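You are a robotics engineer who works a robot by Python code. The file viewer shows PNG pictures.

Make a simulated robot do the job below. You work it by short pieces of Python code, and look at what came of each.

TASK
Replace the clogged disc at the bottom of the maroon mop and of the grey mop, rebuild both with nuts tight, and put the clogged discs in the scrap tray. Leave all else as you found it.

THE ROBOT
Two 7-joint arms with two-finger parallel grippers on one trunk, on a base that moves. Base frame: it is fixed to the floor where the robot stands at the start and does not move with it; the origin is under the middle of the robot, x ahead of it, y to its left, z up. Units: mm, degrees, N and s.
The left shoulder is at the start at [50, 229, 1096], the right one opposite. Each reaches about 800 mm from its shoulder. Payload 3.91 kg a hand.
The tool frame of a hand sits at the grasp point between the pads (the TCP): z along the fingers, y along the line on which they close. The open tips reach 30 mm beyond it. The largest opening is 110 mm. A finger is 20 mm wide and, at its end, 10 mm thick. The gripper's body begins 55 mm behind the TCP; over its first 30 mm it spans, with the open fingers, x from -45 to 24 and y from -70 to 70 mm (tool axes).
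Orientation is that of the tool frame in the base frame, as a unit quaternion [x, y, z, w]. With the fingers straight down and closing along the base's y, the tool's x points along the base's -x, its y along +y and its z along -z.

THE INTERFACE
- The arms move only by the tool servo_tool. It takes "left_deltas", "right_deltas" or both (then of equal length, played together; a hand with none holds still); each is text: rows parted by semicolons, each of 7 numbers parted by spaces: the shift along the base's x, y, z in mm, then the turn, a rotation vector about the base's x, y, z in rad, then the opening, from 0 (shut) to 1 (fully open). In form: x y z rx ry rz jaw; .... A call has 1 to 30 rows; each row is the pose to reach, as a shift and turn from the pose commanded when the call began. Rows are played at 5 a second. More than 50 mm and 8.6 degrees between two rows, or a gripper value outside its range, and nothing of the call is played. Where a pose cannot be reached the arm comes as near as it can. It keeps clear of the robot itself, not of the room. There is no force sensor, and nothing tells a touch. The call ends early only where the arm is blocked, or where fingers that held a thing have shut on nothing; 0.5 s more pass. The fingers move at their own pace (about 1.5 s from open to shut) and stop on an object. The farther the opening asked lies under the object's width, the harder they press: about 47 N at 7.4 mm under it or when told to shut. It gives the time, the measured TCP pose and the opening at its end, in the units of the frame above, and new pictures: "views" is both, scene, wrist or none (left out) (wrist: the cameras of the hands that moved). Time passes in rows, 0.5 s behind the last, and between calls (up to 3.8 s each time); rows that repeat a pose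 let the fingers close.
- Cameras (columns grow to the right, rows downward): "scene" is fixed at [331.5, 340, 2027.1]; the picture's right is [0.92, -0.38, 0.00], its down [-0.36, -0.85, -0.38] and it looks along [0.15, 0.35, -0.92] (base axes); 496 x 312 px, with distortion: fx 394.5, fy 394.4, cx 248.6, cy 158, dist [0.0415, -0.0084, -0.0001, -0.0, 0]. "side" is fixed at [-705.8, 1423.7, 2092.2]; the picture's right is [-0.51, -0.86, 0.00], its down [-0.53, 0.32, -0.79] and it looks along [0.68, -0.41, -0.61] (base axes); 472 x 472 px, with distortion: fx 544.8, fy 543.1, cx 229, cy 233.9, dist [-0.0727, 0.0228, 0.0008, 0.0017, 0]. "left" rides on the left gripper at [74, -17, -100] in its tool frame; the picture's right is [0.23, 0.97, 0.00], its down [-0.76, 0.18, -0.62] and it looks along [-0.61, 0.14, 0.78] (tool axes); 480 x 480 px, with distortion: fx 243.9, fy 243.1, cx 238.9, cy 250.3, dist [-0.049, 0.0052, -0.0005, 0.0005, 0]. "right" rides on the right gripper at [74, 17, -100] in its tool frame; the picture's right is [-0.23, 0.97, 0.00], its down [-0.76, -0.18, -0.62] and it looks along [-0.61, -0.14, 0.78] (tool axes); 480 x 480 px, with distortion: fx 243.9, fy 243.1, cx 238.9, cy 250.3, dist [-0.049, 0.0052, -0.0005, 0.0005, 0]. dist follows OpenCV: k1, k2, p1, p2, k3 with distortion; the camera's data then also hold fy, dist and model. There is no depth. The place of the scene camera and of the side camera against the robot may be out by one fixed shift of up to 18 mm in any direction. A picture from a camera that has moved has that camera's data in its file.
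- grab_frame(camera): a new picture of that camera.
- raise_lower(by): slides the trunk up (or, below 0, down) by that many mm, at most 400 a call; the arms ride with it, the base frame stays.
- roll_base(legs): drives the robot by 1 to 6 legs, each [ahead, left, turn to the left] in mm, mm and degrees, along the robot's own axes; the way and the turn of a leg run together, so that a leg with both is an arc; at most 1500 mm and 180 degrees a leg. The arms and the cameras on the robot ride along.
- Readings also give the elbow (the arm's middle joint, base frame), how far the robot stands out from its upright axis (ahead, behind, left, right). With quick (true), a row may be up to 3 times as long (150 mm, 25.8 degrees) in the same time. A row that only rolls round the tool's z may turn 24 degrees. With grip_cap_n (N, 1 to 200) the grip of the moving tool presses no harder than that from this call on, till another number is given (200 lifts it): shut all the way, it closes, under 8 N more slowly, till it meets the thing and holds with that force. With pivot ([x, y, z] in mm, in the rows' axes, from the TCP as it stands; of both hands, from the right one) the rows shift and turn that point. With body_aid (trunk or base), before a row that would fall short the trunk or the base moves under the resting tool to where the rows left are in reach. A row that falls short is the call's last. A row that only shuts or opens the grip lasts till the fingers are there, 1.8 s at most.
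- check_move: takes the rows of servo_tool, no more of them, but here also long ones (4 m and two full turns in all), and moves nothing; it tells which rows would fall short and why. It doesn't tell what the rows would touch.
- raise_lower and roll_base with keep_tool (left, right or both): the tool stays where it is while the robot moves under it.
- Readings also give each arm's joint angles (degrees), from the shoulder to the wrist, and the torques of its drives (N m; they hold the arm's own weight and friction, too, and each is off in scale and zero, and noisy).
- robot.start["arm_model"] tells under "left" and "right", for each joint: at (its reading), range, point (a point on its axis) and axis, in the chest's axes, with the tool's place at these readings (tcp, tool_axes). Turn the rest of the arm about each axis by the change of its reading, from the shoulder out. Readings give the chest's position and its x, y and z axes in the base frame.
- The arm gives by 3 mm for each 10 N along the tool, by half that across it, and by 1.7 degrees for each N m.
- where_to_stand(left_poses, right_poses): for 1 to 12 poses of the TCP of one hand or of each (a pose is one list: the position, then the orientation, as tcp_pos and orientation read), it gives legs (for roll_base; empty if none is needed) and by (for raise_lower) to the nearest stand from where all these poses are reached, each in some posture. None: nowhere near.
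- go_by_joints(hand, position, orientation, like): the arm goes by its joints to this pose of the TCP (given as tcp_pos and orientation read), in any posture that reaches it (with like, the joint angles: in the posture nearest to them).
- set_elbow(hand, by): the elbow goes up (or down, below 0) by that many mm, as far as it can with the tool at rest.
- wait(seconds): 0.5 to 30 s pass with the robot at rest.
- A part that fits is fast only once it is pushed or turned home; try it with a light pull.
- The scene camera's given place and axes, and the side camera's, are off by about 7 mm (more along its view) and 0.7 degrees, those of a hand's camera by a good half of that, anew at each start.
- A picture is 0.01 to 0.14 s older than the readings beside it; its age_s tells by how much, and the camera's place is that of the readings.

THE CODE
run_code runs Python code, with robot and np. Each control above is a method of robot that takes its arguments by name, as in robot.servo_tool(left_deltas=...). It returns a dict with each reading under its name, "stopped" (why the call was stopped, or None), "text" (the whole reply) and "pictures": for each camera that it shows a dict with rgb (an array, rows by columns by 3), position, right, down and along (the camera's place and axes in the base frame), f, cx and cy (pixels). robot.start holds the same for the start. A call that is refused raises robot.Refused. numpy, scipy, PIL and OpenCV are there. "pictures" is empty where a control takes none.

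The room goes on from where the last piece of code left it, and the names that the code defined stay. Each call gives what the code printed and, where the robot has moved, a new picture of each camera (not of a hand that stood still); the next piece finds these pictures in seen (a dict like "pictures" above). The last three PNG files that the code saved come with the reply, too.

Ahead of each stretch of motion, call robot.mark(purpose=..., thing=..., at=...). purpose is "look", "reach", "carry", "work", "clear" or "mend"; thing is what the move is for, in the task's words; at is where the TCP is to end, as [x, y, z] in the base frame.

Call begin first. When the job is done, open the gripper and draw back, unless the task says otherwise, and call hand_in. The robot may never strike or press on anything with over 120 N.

Request:
begin()

```text
The code runs in /workdir/runs/start0.
t: 0.0
left_tcp_pos: [377.2, 406.2, 1165.9]
left_orientation: [0.0, 1.0, 0.0, 0.001]
left_width: 110.0
left_joint angles: [-8.5, 125.9, 26.6, 91.5, 126.8, -102.2, 16.9]
left_joint torques: [5.46, 9.64, 4.66, -4.33, 0.03, 0.03, -0.08]
left_elbow: [96.5, 472.9, 1282.5]
right_tcp_pos: [413.9, 42.9, 1156.5]
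right_orientation: [0.0, 1.0, 0.0, 0.0]
right_width: 110.0
right_joint angles: [111.1, 1.0, -69.9, 71.3, 105.1, -115.2, 77.5]
right_joint torques: [11.28, 1.95, 4.59, -0.74, 0.01, 0.05, -0.04]
right_elbow: [340.6, -213.2, 1214.7]
trunk travel left (down, up): [-316.0, 187.0]
robot x, y, heading: [-4.7, 1.1, -0.0]
stands out: [459.0, 295.0, 545.0, 295.0]
chest position: [0.2, -0.4, 1096.6]
chest axes: [[1.0, 0.0, 0.0], [0.0, 1.0, 0.0], [0.0, 0.0, 1.0]]
at 0 s; pictures: scene, right, left, side
```

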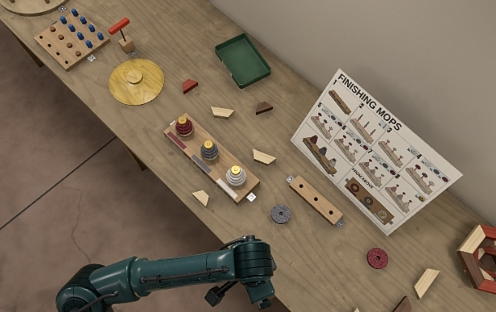

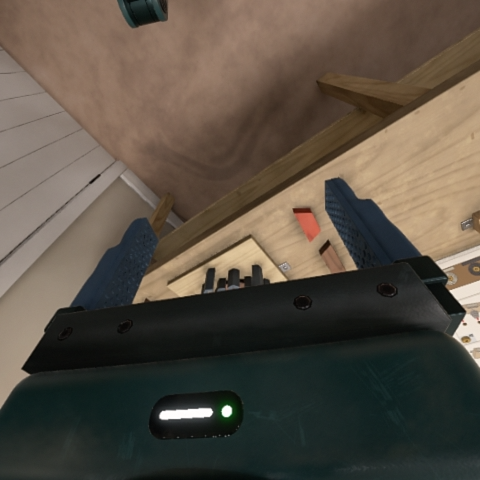

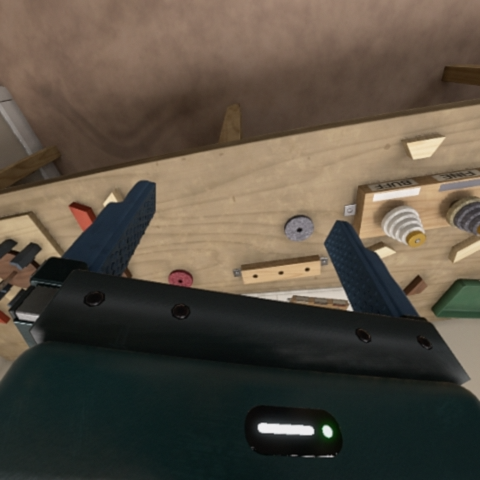

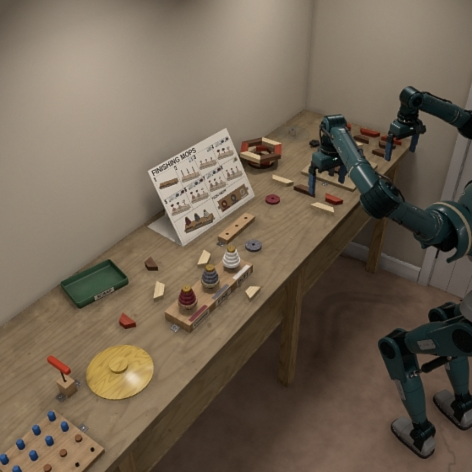

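```python
from PIL import Image
import cv2, json
print(robot.start.keys())
for k,v in robot.start['pictures'].items():
    print(k,{a:(b if a!='rgb' else b.shape) for a,b in v.items()})
print(robot.start['arm_model'])
def crop(p,box,s,name):
    im=Image.fromarray(p['rgb'] if isinstance(p,dict) else p).crop(box)
    im=im.resize((im.width*s,im.height*s),Image.BICUBIC); im.save(name)
P=robot.start['pictures']
crop(P['scene'],(280,55,480,245),6,'a.png')
crop(P['scene'],(140,80,360,240),6,'b.png')
crop(P['side'],(130,110,310,340),5,'c.png')
```

```text
dict_keys(['stopped', 'text', 't', 'left_tcp_pos', 'left_orientation', 'left_width', 'left_joint angles', 'left_joint torques', 'left_elbow', 'right_tcp_pos', 'right_orientation', 'right_width', 'right_joint angles', 'right_joint torques', 'right_elbow', 'trunk travel left (down, up)', 'robot x, y, heading', 'stands out', 'chest position', 'chest axes', 'pictures', 'arm_model'])
scene {'position': array([ 331.5,  340. , 2027.1]), 'right': array([ 0.9233, -0.3841,  0.    ]), 'down': array([-0.3551, -0.8534, -0.3816]), 'along': array([ 0.1466,  0.3524, -0.9243]), 'f': 394.5, 'cx': 248.6, 'cy': 158.0, 'fy': 394.4, 'dist': array([ 0.0415, -0.0084, -0.0001, -0.    ,  0.    ]), 'model': 'radial', 'age_s': 0.091, 'rgb': (312, 496, 3)}
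right {'position': array([ 341.6,   59.7, 1257.8]), 'right': array([0.2269, 0.9739, 0.0012]), 'down': array([ 0.7619, -0.1783,  0.6227]), 'along': array([ 0.6066, -0.1404, -0.7825]), 'f': 243.9, 'cx': 238.9, 'cy': 250.3, 'fy': 243.1, 'dist': array([-0.049 ,  0.0052, -0.0005,  0.0005,  0.    ]), 'model': 'radial', 'age_s': 0.033, 'rgb': (480, 480, 3)}
left {'position': array([ 304.2,  387.7, 1265.8]), 'right': array([-0.2276,  0.9738, -0.0016]), 'down': array([0.7614, 0.1789, 0.6231]), 'along': array([ 0.607 ,  0.1405, -0.7821]), 'f': 243.9, 'cx': 238.9, 'cy': 250.3, 'fy': 243.1, 'dist': array([-0.049 ,  0.0052, -0.0005,  0.0005,  0.    ]), 'model': 'radial', 'age_s': 0.033, 'rgb': (480, 480, 3)}
side {'position': array([-705.8, 1423.7, 2092.2]), 'right': array([-0.5136, -0.858 ,  0.    ]), 'down': array([-0.5275,  0.3157, -0.7887]), 'along': array([ 0.6767, -0.4051, -0.6147]), 'f': 544.8, 'cx': 229.0, 'cy': 233.9, 'fy': 543.1, 'dist': array([-0.0727,  0.0228,  0.0008,  0.0017,  0.    ]), 'model': 'radial', 'age_s': 0.095, 'rgb': (472, 472, 3)}
{'left': {'at': [-8.45, 125.87, 26.59, 91.54, 126.82, -102.22, 16.88], 'range': [[-66.0, 170.0], [-23.0, 147.0], [-147.0, 147.0], [2.0, 144.0], [-164.0, 164.0], [-115.0, 115.0], [-172.0, 172.0]], 'point': [[50.0, 164.6, 0.0], [50.0, 229.0, 0.0], [58.0, 304.4, 53.9], [95.5, 475.0, 184.2], [187.5, 463.8, 216.2], [378.3, 405.9, 259.4], [378.2, 405.8, 204.4]], 'axis': [[0.0, -1.0, 0.0], [0.9891, 0.0, -0.147], [-0.0861, -0.8104, -0.5796], [0.3361, 0.524, -0.7826], [-0.9352, 0.2839, -0.2116], [-0.2905, -0.9569, 0.0004], [0.0002, 0.0004, 1.0]], 'slides': [False, False, False, False, False, False, False], 'tcp': [378.2, 405.8, 69.4], 'tool_axes': [[-1.0, 0.0003, 0.0002], [0.0003, 1.0, -0.0004], [-0.0002, -0.0004, -1.0]]}, 'right': {'at': [111.11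, 1.01, -69.87, 71.29, 105.13, -115.16, 77.46], 'range': [[-66.0, 170.0], [-23.0, 147.0], [-147.0, 147.0], [2.0, 144.0], [-164.0, 164.0], [-115.0, 115.0], [-172.0, 172.0]], 'point': [[50.0, -164.6, 0.0], [50.0, -229.0, 0.0], [136.7, -230.6, 33.5], [337.0, -215.7, 118.1], [374.2, -137.2, 163.7], [414.3, 43.0, 250.4], [414.3, 43.0, 195.4]], 'axis': [[0.0, -1.0, 0.0], [0.3601, 0.0, -0.9329], [0.9328, -0.0176, 0.36], [-0.3437, -0.3441, 0.8738], [0.1965, 0.8835, 0.4252], [0.9762, -0.217, -0.0001], [-0.0001, 0.0, -1.0]], 'slides': [False, False, False, False, False, False, False], 'tcp': [414.3, 43.0, 60.4], 'tool_axes': [[-1.0, 0.0, 0.0001], [0.0, 1.0, 0.0], [-0.0001, 0.0, -1.0]]}}
at 0 s; pictures: a.png, b.png, c.png
```

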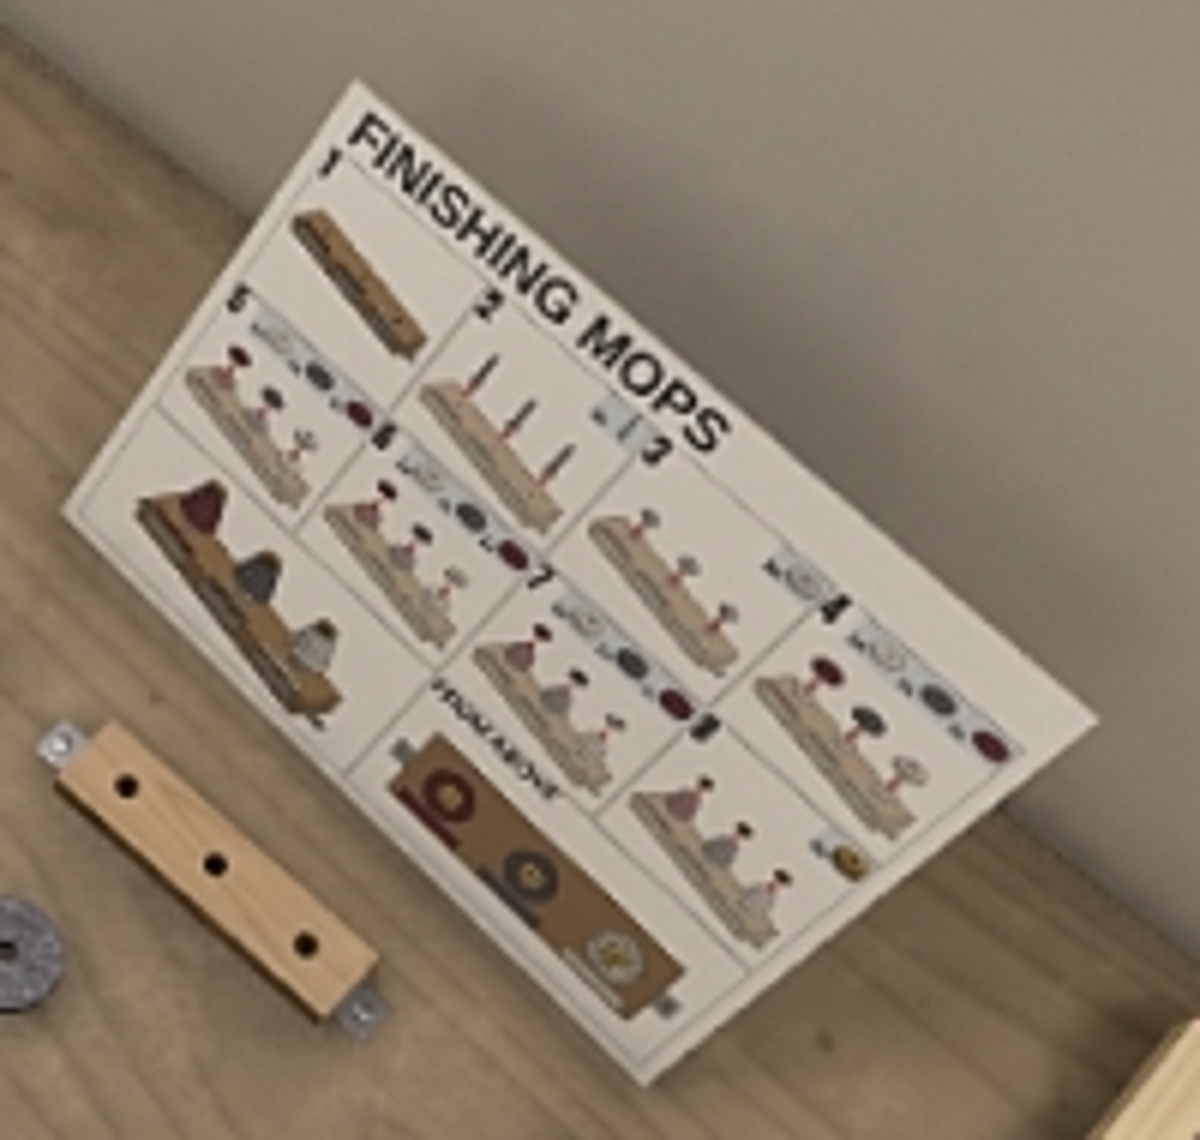

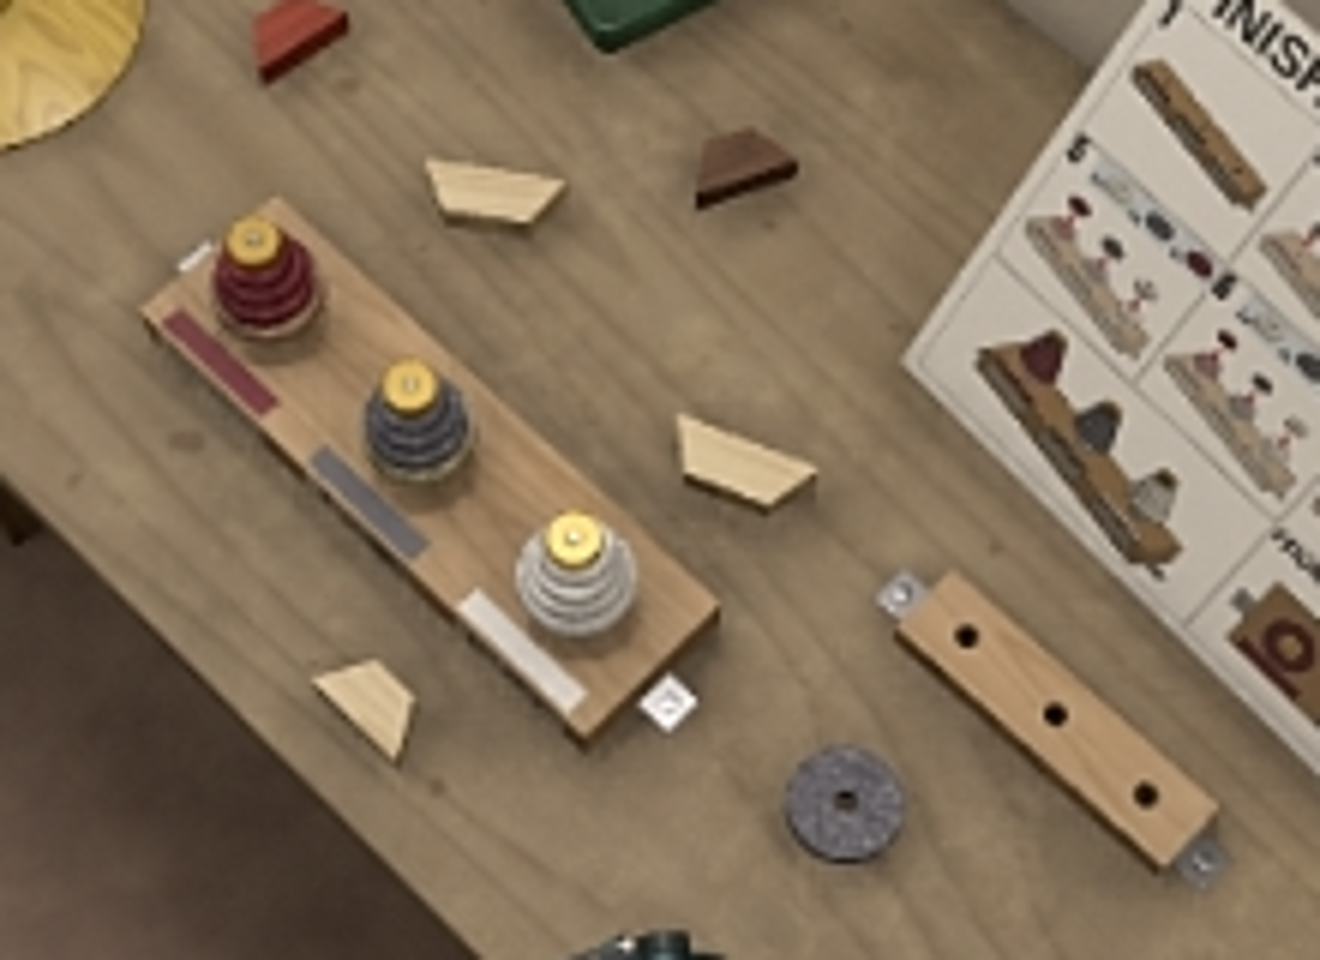

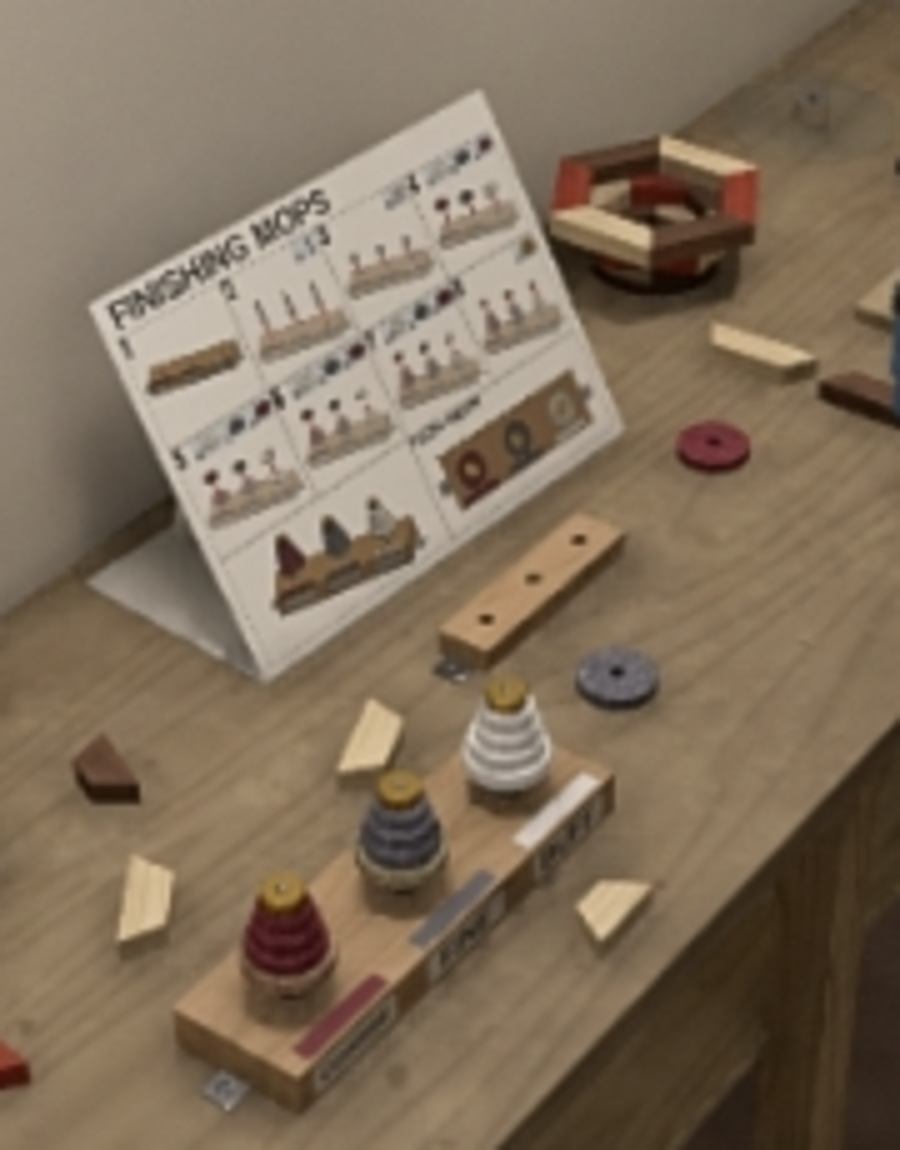

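```python
def avg(cam,n=6):
    ps=[robot.grab_frame(camera=cam) for i in range(n)]
    p=dict(ps[0]['pictures'][cam])
    p['rgb']=np.mean([q['pictures'][cam]['rgb'].astype(float) for q in ps],0).round().astype(np.uint8)
    return p
import time
t=time.time()
r=robot.grab_frame(camera='scene'); print(r.keys(), r['text'], time.time()-t)
S0=avg('scene',8); D0=avg('side',8); L0=avg('left',8)
print(time.time()-t)
def crop(p,box,s,name):
    im=Image.fromarray(p['rgb'] if isinstance(p,dict) else p).crop(box)
    im=im.resize((im.width*s,im.height*s),Image.LANCZOS); im.save(name)
crop(S0,(160,105,270,210),10,'a.png')
crop(D0,(160,235,270,340),10,'b.png')
crop(L0,(340,150,480,290),8,'c.png')
```

```text
dict_keys(['stopped', 'text', 'taken', 'pictures']) taken 0.5005269050598145
7.681464910507202
at 0 s; pictures: a.png, b.png, c.png
```

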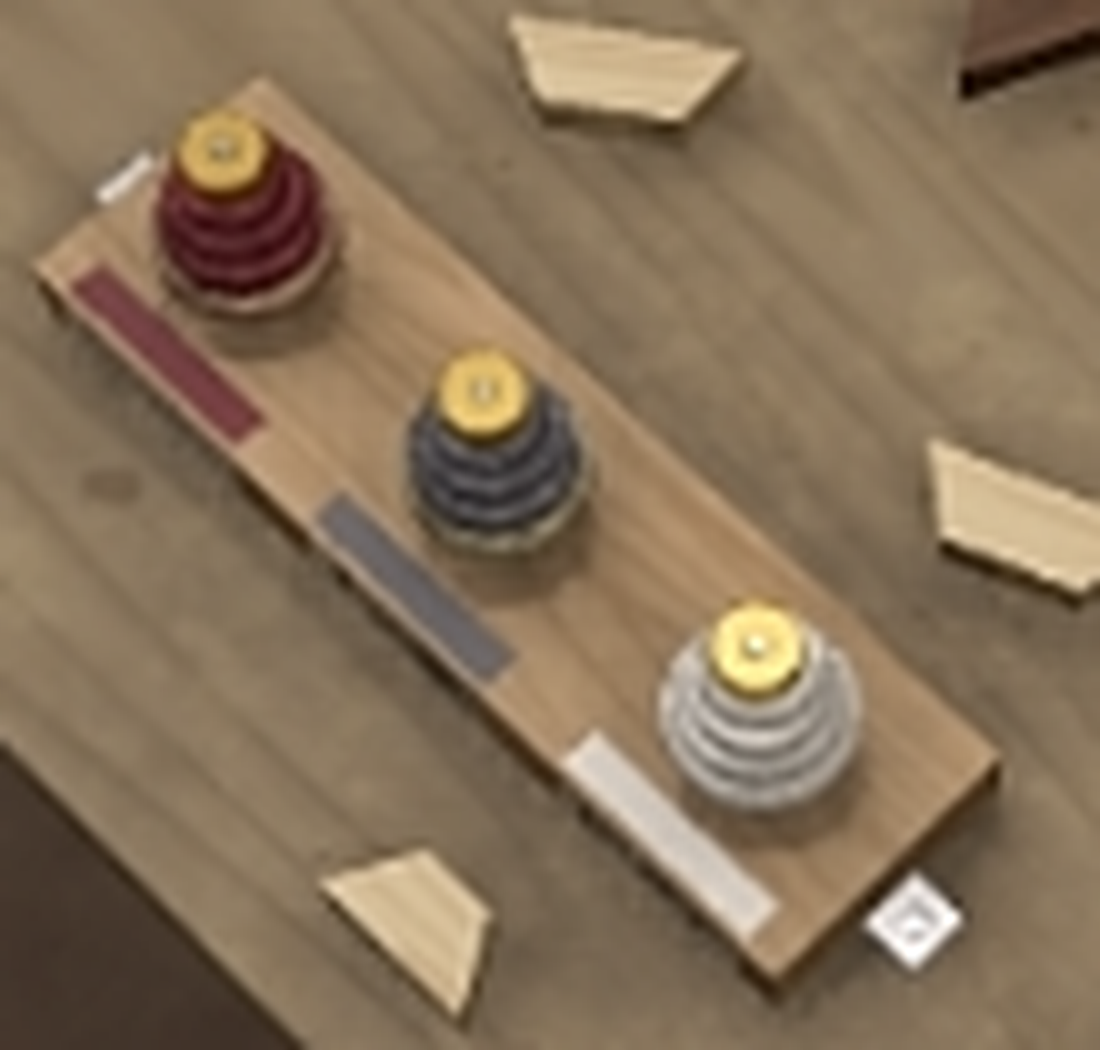

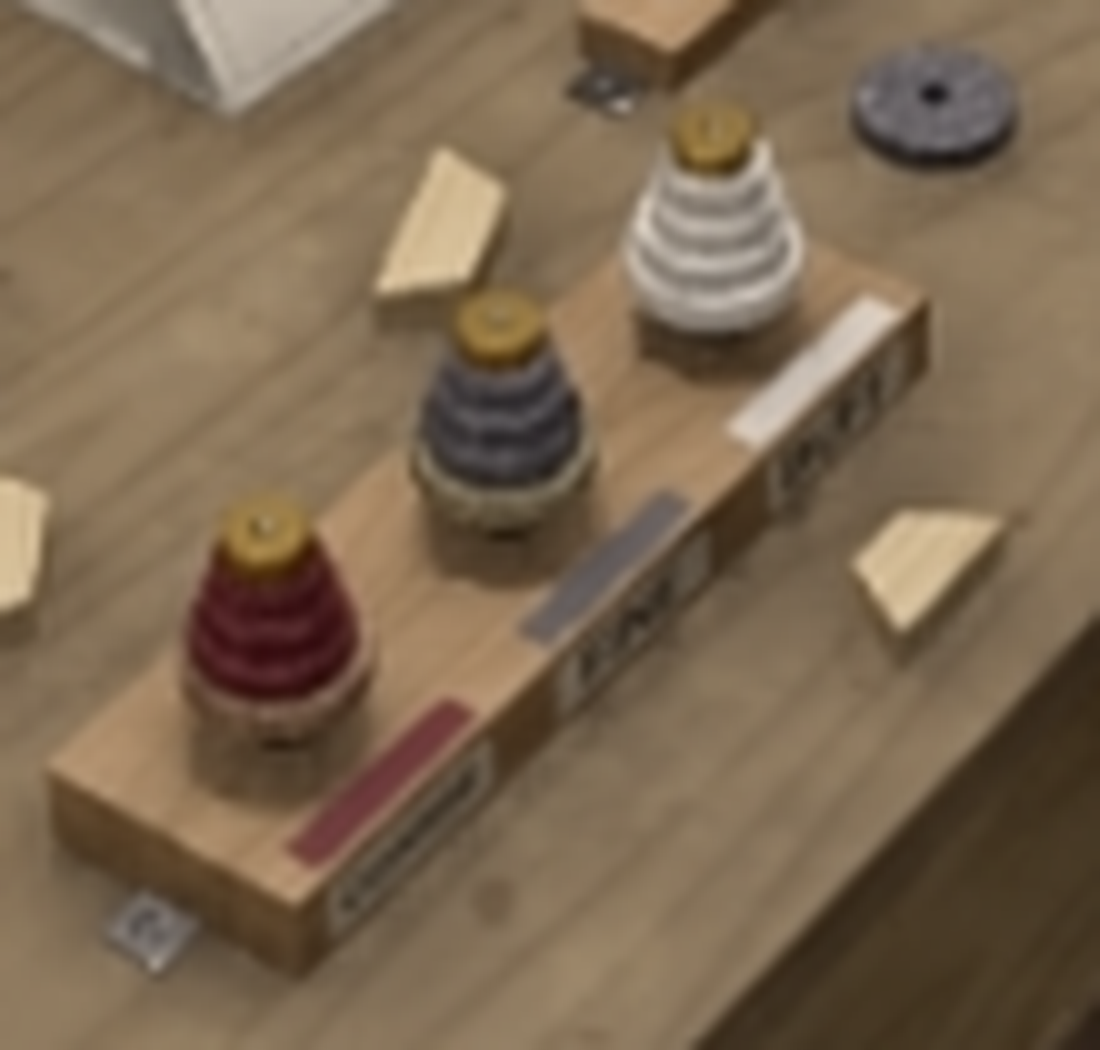

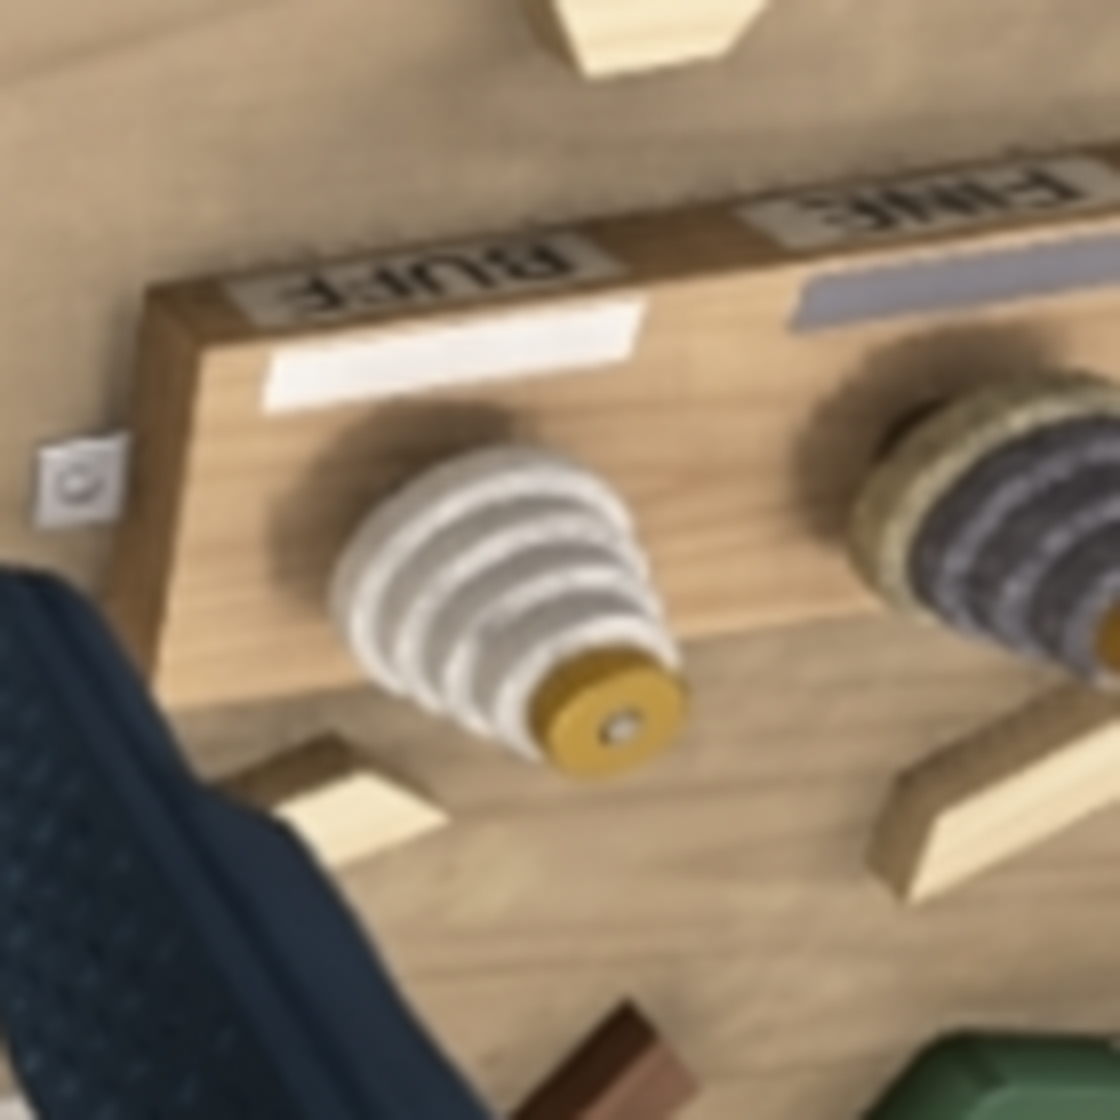

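```python
from scipy.spatial.transform import Rotation as Rot
from scipy.optimize import least_squares
np.set_printoptions(precision=1,suppress=True,linewidth=150)
def KK(p): return np.array([[p['f'],0,p['cx']],[0,p['fy'],p['cy']],[0,0,1.]])
def RR(p):
    M=np.array([p['right'],p['down'],p['along']]); u,s,vt=np.linalg.svd(M); return u@vt
def ray(p,uv):
    n=cv2.undistortPointsIter(np.array([[uv]],float),KK(p),np.array(p['dist'],float),None,None,(3,50,1e-9))[0,0]
    d=RR(p).T@np.array([n[0],n[1],1.]); return np.array(p['position'],float),d/np.linalg.norm(d)
def proj(p,X):
    X=np.atleast_2d(np.array(X,float)); Xc=(X-p['position'])@RR(p).T
    x=Xc[:,0]/Xc[:,2]; y=Xc[:,1]/Xc[:,2]; k1,k2,p1,p2,k3=p['dist']; r2=x*x+y*y
    f=1+k1*r2+k2*r2**2+k3*r2**3
    xd=x*f+2*p1*x*y+p2*(r2+2*x*x); yd=y*f+p1*(r2+2*y*y)+2*p2*x*y
    return np.squeeze(np.stack([p['f']*xd+p['cx'],p['fy']*yd+p['cy']],1))
def onz(p,uv,z):
    o,d=ray(p,uv); return o+d*(z-o[2])/d[2]
def tri(obs):
    A=np.zeros((3,3));b=np.zeros(3)
    for p,uv in obs:
        o,d=ray(p,uv); M=np.eye(3)-np.outer(d,d); A+=M; b+=M@o
    X=np.linalg.solve(A,b)
    return X,[np.round(proj(p,X)-np.array(uv),1) for p,uv in obs]
def un(box,s,x,y): return (box[0]+x/s-0.5,box[1]+y/s-0.5)
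sa=lambda x,y:(S0,un((160,105),10,x,y))
sb=lambda x,y:(D0,un((160,235),10,x,y))
sc=lambda x,y:(L0,un((340,150),8,x,y))
pts={'maroon':[sa(223,149),sb(265,527)],'grey':[sa(485,390),sb(499,318)],'white':[sa(757,645),sb(713,126),sc(620,728)],
'white2':[sa(757,645),sb(713,126)],
'c1':[sa(35,265),sb(297,905)],'c2':[sa(262,75),sb(47,767)],'c3':[sa(772,978),sb(928,292),sc(203,350)],'c4':[sa(1000,757),sc(156,710)],'screw':[sa(914,920),sc(80,482)],
'gdisc':[(S0,un((140,80),6,846,800)),sb(935,93)],
'h1':[(S0,un((140,80),6,966,636)),(D0,un((130,110),5,486,620))],
'h2':[(S0,un((140,80),6,1055,714)),(D0,un((130,110),5,534,579))],
'h3':[(S0,un((140,80),6,1146,795)),(D0,un((130,110),5,579,540))],
'mdisc':[(S0,(377,258)),(D0,un((130,110),5,714,441))],
}
for k,v in pts.items(): print(k,*tri(v))
crop(L0,(150,200,350,320),6,'a.png')
crop(S0,(200,20,290,100),10,'b.png')
crop(D0,(50,245,140,320),10,'c.png')
```

```text
maroon [361.9 931.5 980.6] [array([ 0.1, -0.3]), array([0.3, 0.1])]
grey [406.6 826.9 981.8] [array([ 0.2, -0.4]), array([0.3, 0.2])]
white [455.9 718.4 969.7] [array([2.8, 1.7]), array([0.8, 2.2]), array([6.6, 3.5])]
white2 [450.5 722.8 983.5] [array([ 0.3, -0.6]), array([0.5, 0.2])]
c1 [294.9 961.3 897. ] [array([-0.,  0.]), array([-0., -0.])]
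c2 [384.3 999.7 895.7] [array([ 0. , -0.1]), array([0.1, 0. ])]
c3 [430.2 647.8 887.6] [array([2.8, 1.7]), array([1.3, 1.7]), array([6.3, 2.5])]
c4 [523.4 695.9 865.5] [array([2.1, 0.8]), array([ 3.4, -1.4])]
screw [483.5 667.7 827.7] [array([2.3, 0.8]), array([ 3.7, -1.8])]
gdisc [534.9 579.7 879.1] [array([ 0.3, -0.7]), array([0.6, 0.2])]
h1 [625.8 633.2 885.5] [array([ 0.4, -0.9]), array([0.7, 0.3])]
h2 [648.7 578.7 886.8] [array([ 0.4, -0.9]), array([0.7, 0.3])]
h3 [671.7 524.6 887.4] [array([ 0.4, -1. ]), array([0.8, 0.3])]
mdisc [734.  357.8 882.5] [array([ 0.6, -1.5]), array([1.1, 0.4])]
at 0 s; pictures: a.png, b.png, c.png
```

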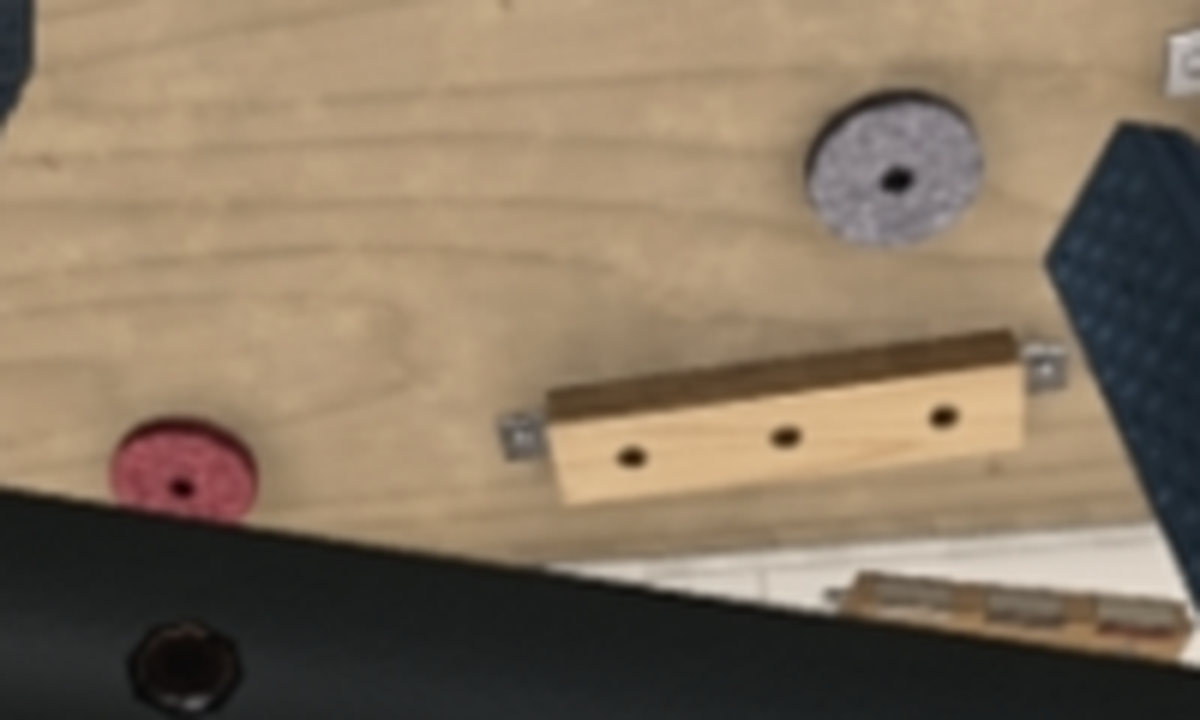

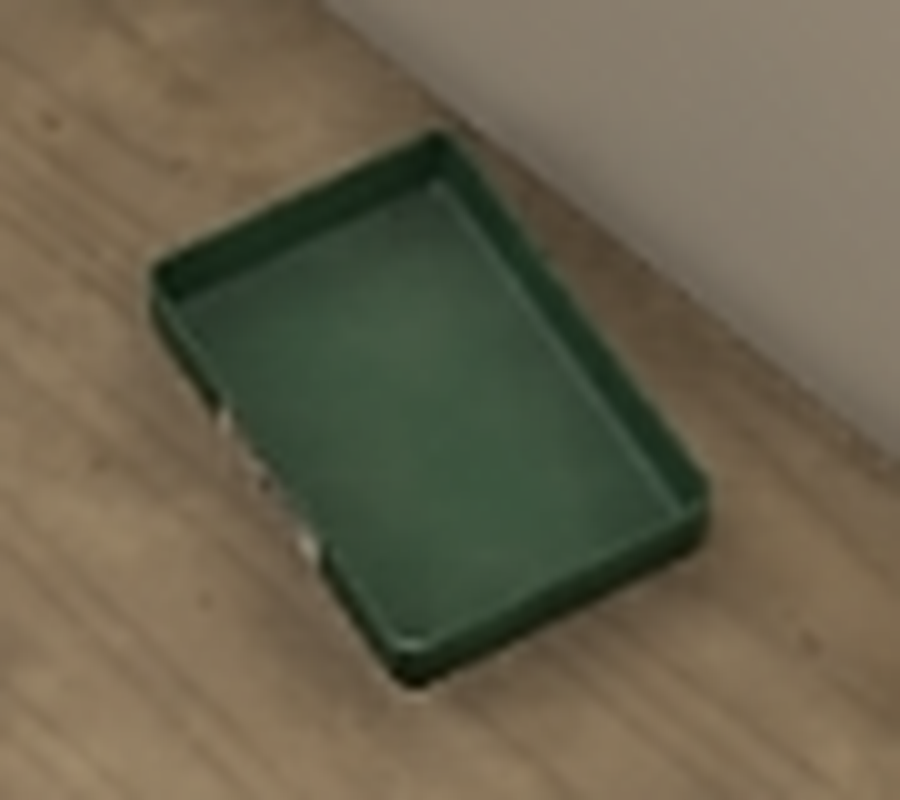

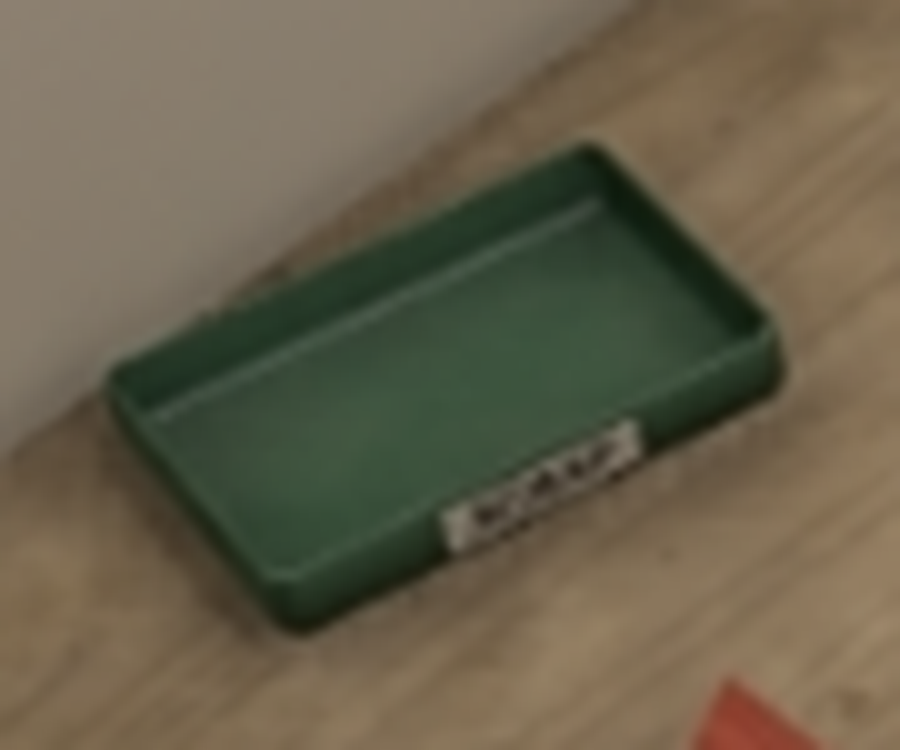

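```python
th=np.radians(23.0)
N=np.array([np.cos(th),np.sin(th),0]); U=np.array([-np.sin(th),np.cos(th),0]); Z=np.array([0,0,1.])
def T(n,u,z): return n*N+u*U+z*Z
def nu(X): return np.array([X@N,X@U,X[2]])
def topmap(p,z,n0,n1,u0,u1,s,name,grid=50):
    us=np.arange(u1,u0,-1/s); ns=np.arange(n1,n0,-1/s)
    uu,nn=np.meshgrid(us,ns)
    X=nn.reshape(-1,1)*N+uu.reshape(-1,1)*U+z*Z
    uv=proj(p,X).reshape(len(ns),len(us),2).astype(np.float32)
    im=cv2.remap(p['rgb'],uv[...,0],uv[...,1],cv2.INTER_CUBIC)
    ov=im.copy()
    for u in range(int(np.ceil(u0/grid))*grid,int(u1),grid):
        x=int((u1-u)*s); cv2.line(ov,(x,0),(x,im.shape[0]),(0,255,255),1); cv2.putText(im,str(u),(x+2,12),0,0.4,(0,255,255));cv2.putText(ov,str(u),(x+2,12),0,0.4,(0,255,255))
    for n in range(int(np.ceil(n0/grid))*grid,int(n1),grid):
        y=int((n1-n)*s); cv2.line(ov,(0,y),(im.shape[1],y),(0,255,255),1); cv2.putText(im,str(n),(2,y-2),0,0.4,(0,255,255));cv2.putText(ov,str(n),(2,y-2),0,0.4,(0,255,255))
    Image.fromarray(cv2.addWeighted(im,0.75,ov,0.25,0)).save(name)
topmap(S0,866,450,1150,-350,1150,1,'a.png')
topmap(D0,866,450,1150,-350,1150,1,'b.png')
for k,v in pts.items():
    print(k,nu(tri(v)[0]))
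src=np.float32([un((280,55),6,*q) for q in [(355,78),(1100,718),(645,1086),(62,513)]])
H=cv2.getPerspectiveTransform(src,np.float32([[0,0],[1400,0],[1400,1000],[0,1000]]))
Image.fromarray(cv2.warpPerspective(S0['rgb'],H,(1400,1000),flags=cv2.INTER_LANCZOS4)).save('c.png')
for a,b in [((355,78),(90,305)),((1100,718),(481,90)),((645,1086),(625,430)),((62,513),(266,682))]:
    X,e=tri([(S0,un((280,55),6,*a)),(D0,un((130,110),5,*b))]); print(nu(X),e)
```

```text
maroon [697.1 716.  980.6]
grey [697.4 602.3 981.8]
white [700.4 483.2 969.7]
white2 [697.1 489.3 983.5]
c1 [647.1 769.6 897. ]
c2 [744.4 770.  895.7]
c3 [649.2 428.2 887.6]
c4 [753.7 436.1 865.5]
screw [706.  425.7 827.7]
gdisc [718.9 324.6 879.1]
h1 [823.4 338.3 885.5]
h2 [823.2 279.2 886.8]
h3 [823.3 220.5 887.4]
mdisc [815.4  42.6 882.5]
[1072.   458.  1120.4] [array([ 0.4, -0.9]), array([0.6, 0.5])]
[1040.5   47.1 1123.3] [array([ 0.8, -1.6]), array([0.9, 0.6])]
[889.5  59.4 872.9] [array([ 0.5, -1.1]), array([0.8, 0.4])]
[922.2 468.8 865.9] [array([ 0.3, -0.8]), array([0.7, 0.4])]
at 0 s; pictures: a.png, b.png, c.png
```

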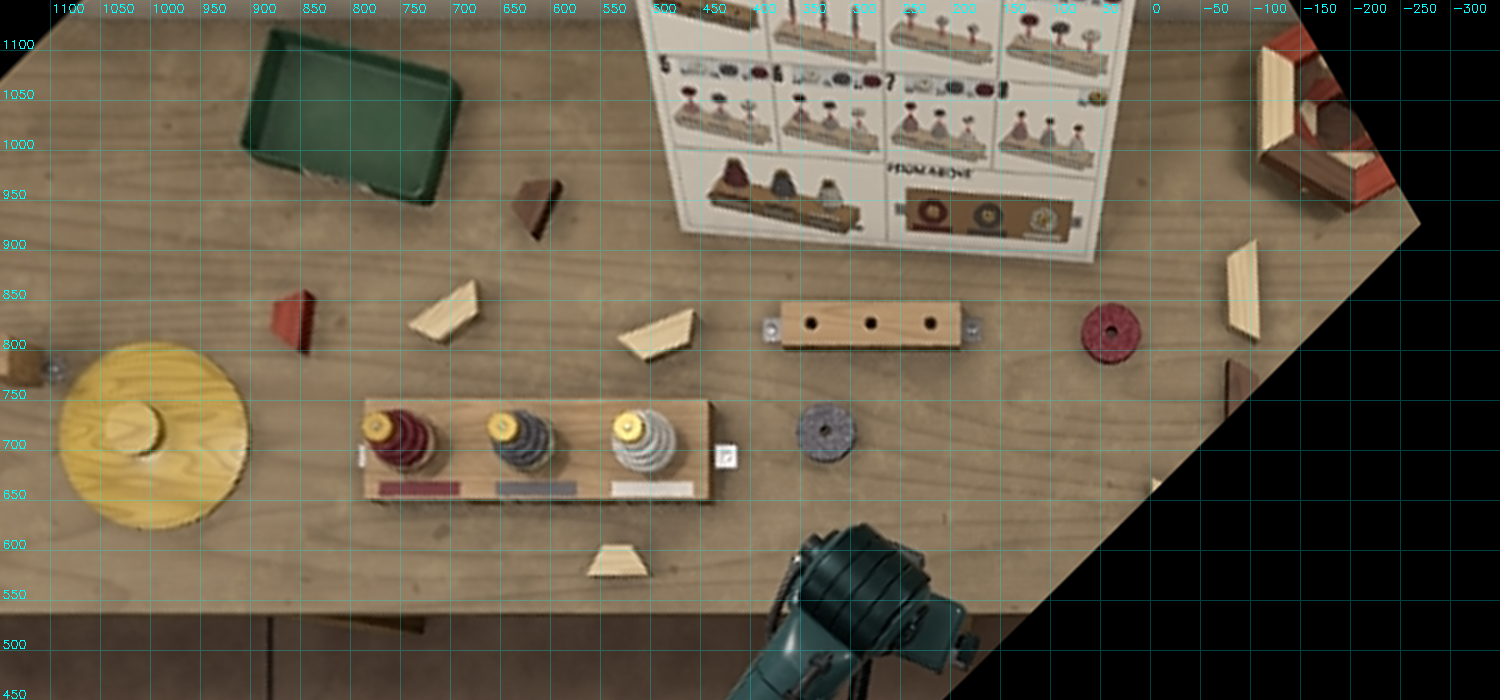

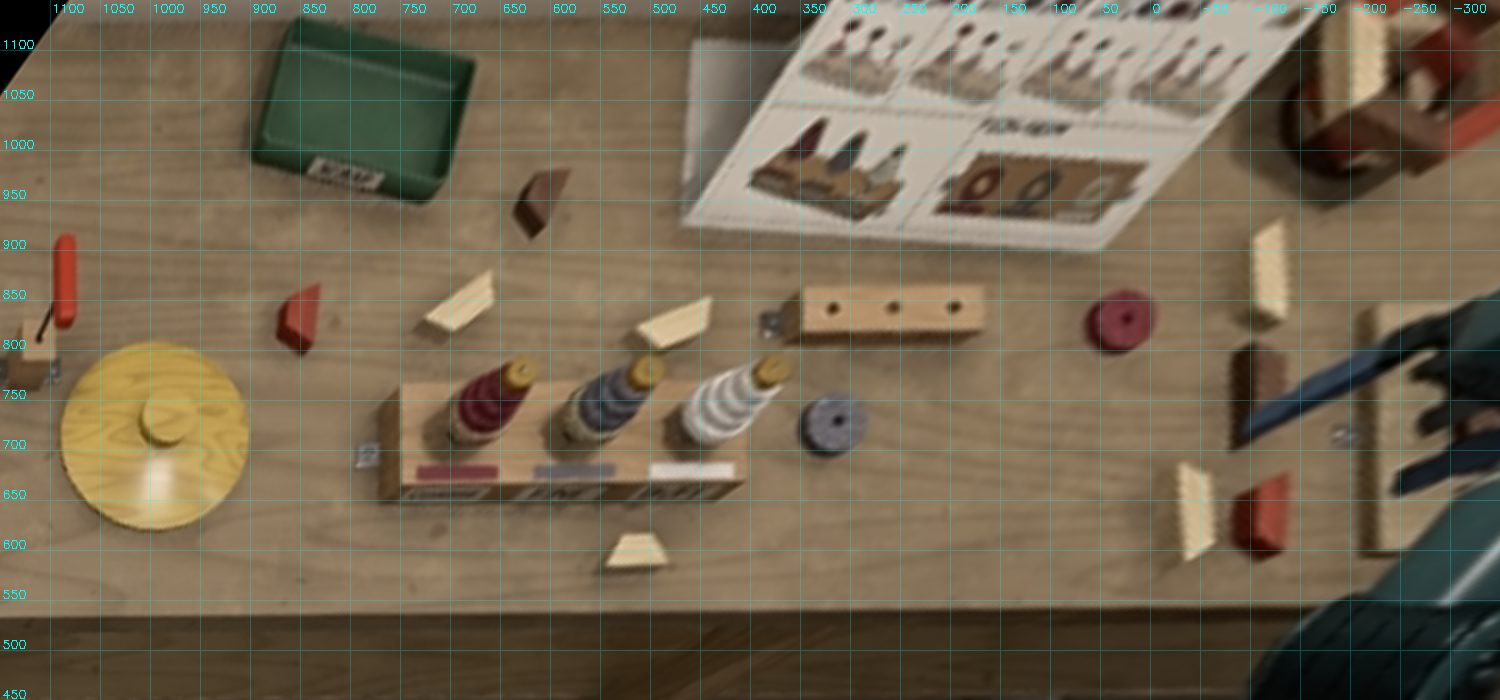

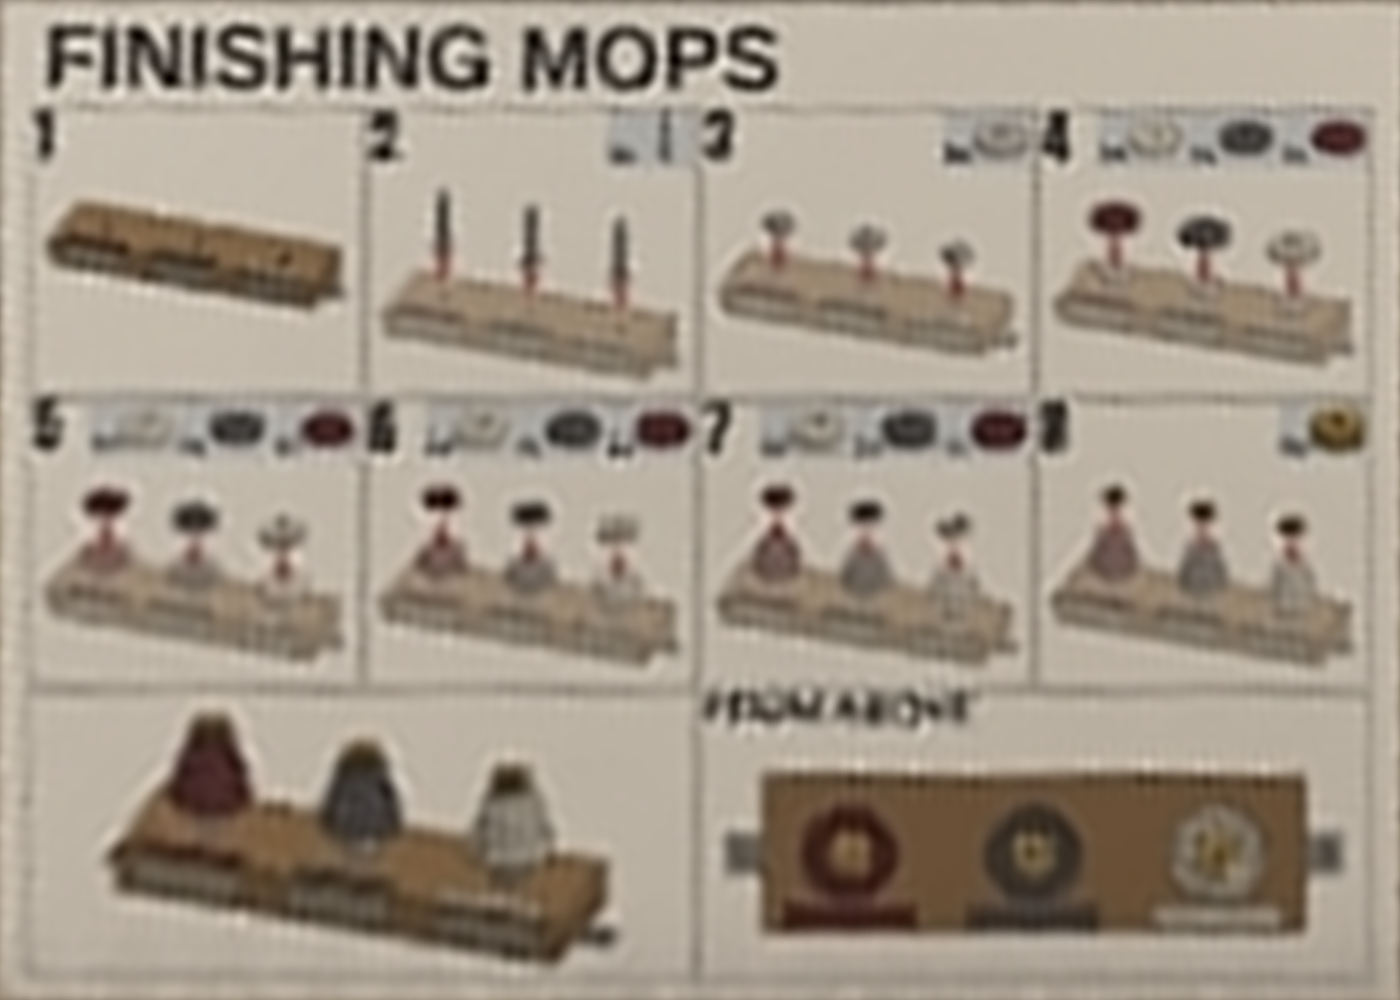

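```python
crop(D0,(250,150,472,472),4,'a.png')
print('leg',nu(onz(D0,(287,386),0)),'leg2',nu(onz(D0,(372,272),0)))
print('feet',onz(D0,(393,425),0),onz(D0,(428,456),0),onz(D0,(436,396),0))
AM=robot.start['arm_model']
def fk(hand,q,full=False):
    m=AM[hand]; R=np.eye(3); t=np.zeros(3); P=[]
    for i in range(7):
        a=np.array(m['axis'][i]);a/=np.linalg.norm(a); p=np.array(m['point'][i])
        P.append(R@p+t)
        Ri=Rot.from_rotvec(a*np.radians(q[i]-m['at'][i])).as_matrix()
        t=t+R@(p-Ri@p); R=R@Ri
    X=R@np.array(m['tcp'])+t; Rt=R@np.array(m['tool_axes']).T
    return (X,Rt,np.array(P)) if full else (X,Rt)
for e in [2,10,20,30,40,60,90,120,144]:
    q=list(AM['left']['at']); q[3]=e; X,Rt,Pp=fk('left',q,True); print(e,np.linalg.norm(Pp[5]-Pp[1]))
R0=Rot.from_quat([0,1,0,0])
def ori(yaw,tilt=0):
    # yaw: base heading of the hand (deg); tilt: fingers lean forward
    return Rot.from_euler('z',yaw,degrees=True)*Rot.from_euler('y',-tilt,degrees=True)*R0
def pose(X,R): return [float(v) for v in list(X)+list(R.as_quat())]
lp=[pose(T(697,716,990),ori(23)),pose(T(697,602,990),ori(23)),pose(T(990,770,890),ori(23,40)),pose(T(590,850,890),ori(23))]
rp=[pose(T(697,716,1010),ori(60)),pose(T(815,43,890),ori(0)),pose(T(719,325,890),ori(23))]
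print(robot.where_to_stand(left_poses=lp,right_poses=rp)['text'])
print(robot.where_to_stand(left_poses=lp)['text'])
print(robot.where_to_stand(right_poses=rp)['text'])
```

```text
leg [597.4 185.1   0. ] leg2 [ 612.8 -778.5    0. ]
feet [ 70.1 129.8   0. ] [-115.2  109.4    0. ] [  77.1 -145.2    0. ]
2 610.6382259295386
10 611.2015409173714
20 607.7204588235811
30 599.6155255865898
40 586.9484770575252
60 548.3480310860839
90 459.72750646501595
120 339.8055144147312
144 226.7940745166809
legs: [[75.0, 600.0, 0.0], [0.0, 0.0, 30.0]]
by: 100.0
legs: [[75.0, 525.0, 0.0]]
by: 0.0
legs: [[75.0, 525.0, 0.0], [0.0, 0.0, 60.0]]
by: 0.0
at 0 s; pictures: scene, side, a.png
```

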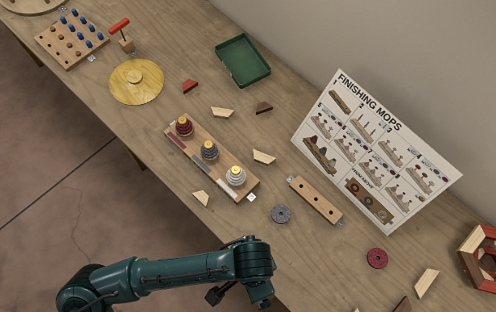

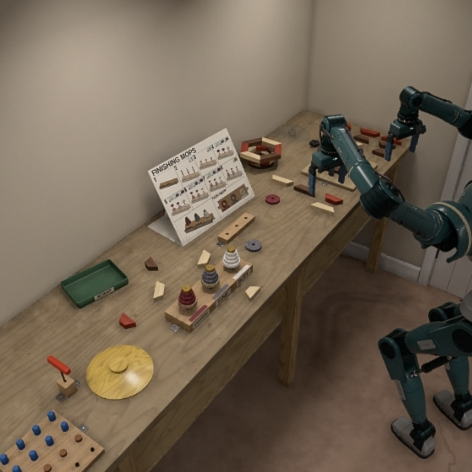

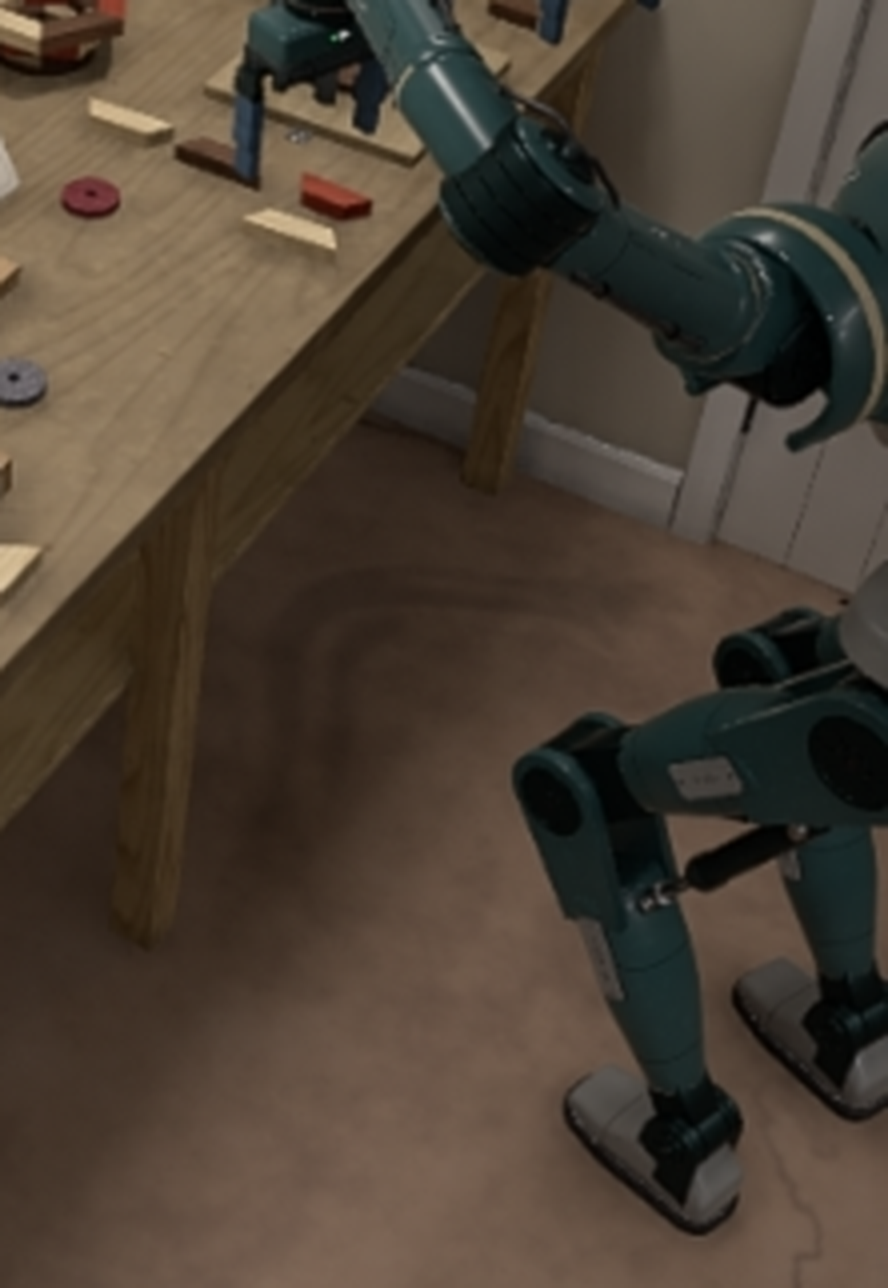

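```python
R0p=avg('right',6)
crop(R0p,(230,180,480,320),5,'a.png')
crop(L0,(0,170,160,290),7,'b.png')
crop(D0,(255,160,365,230),10,'c.png')
```

```text
at 0 s; pictures: a.png, b.png, c.png
```

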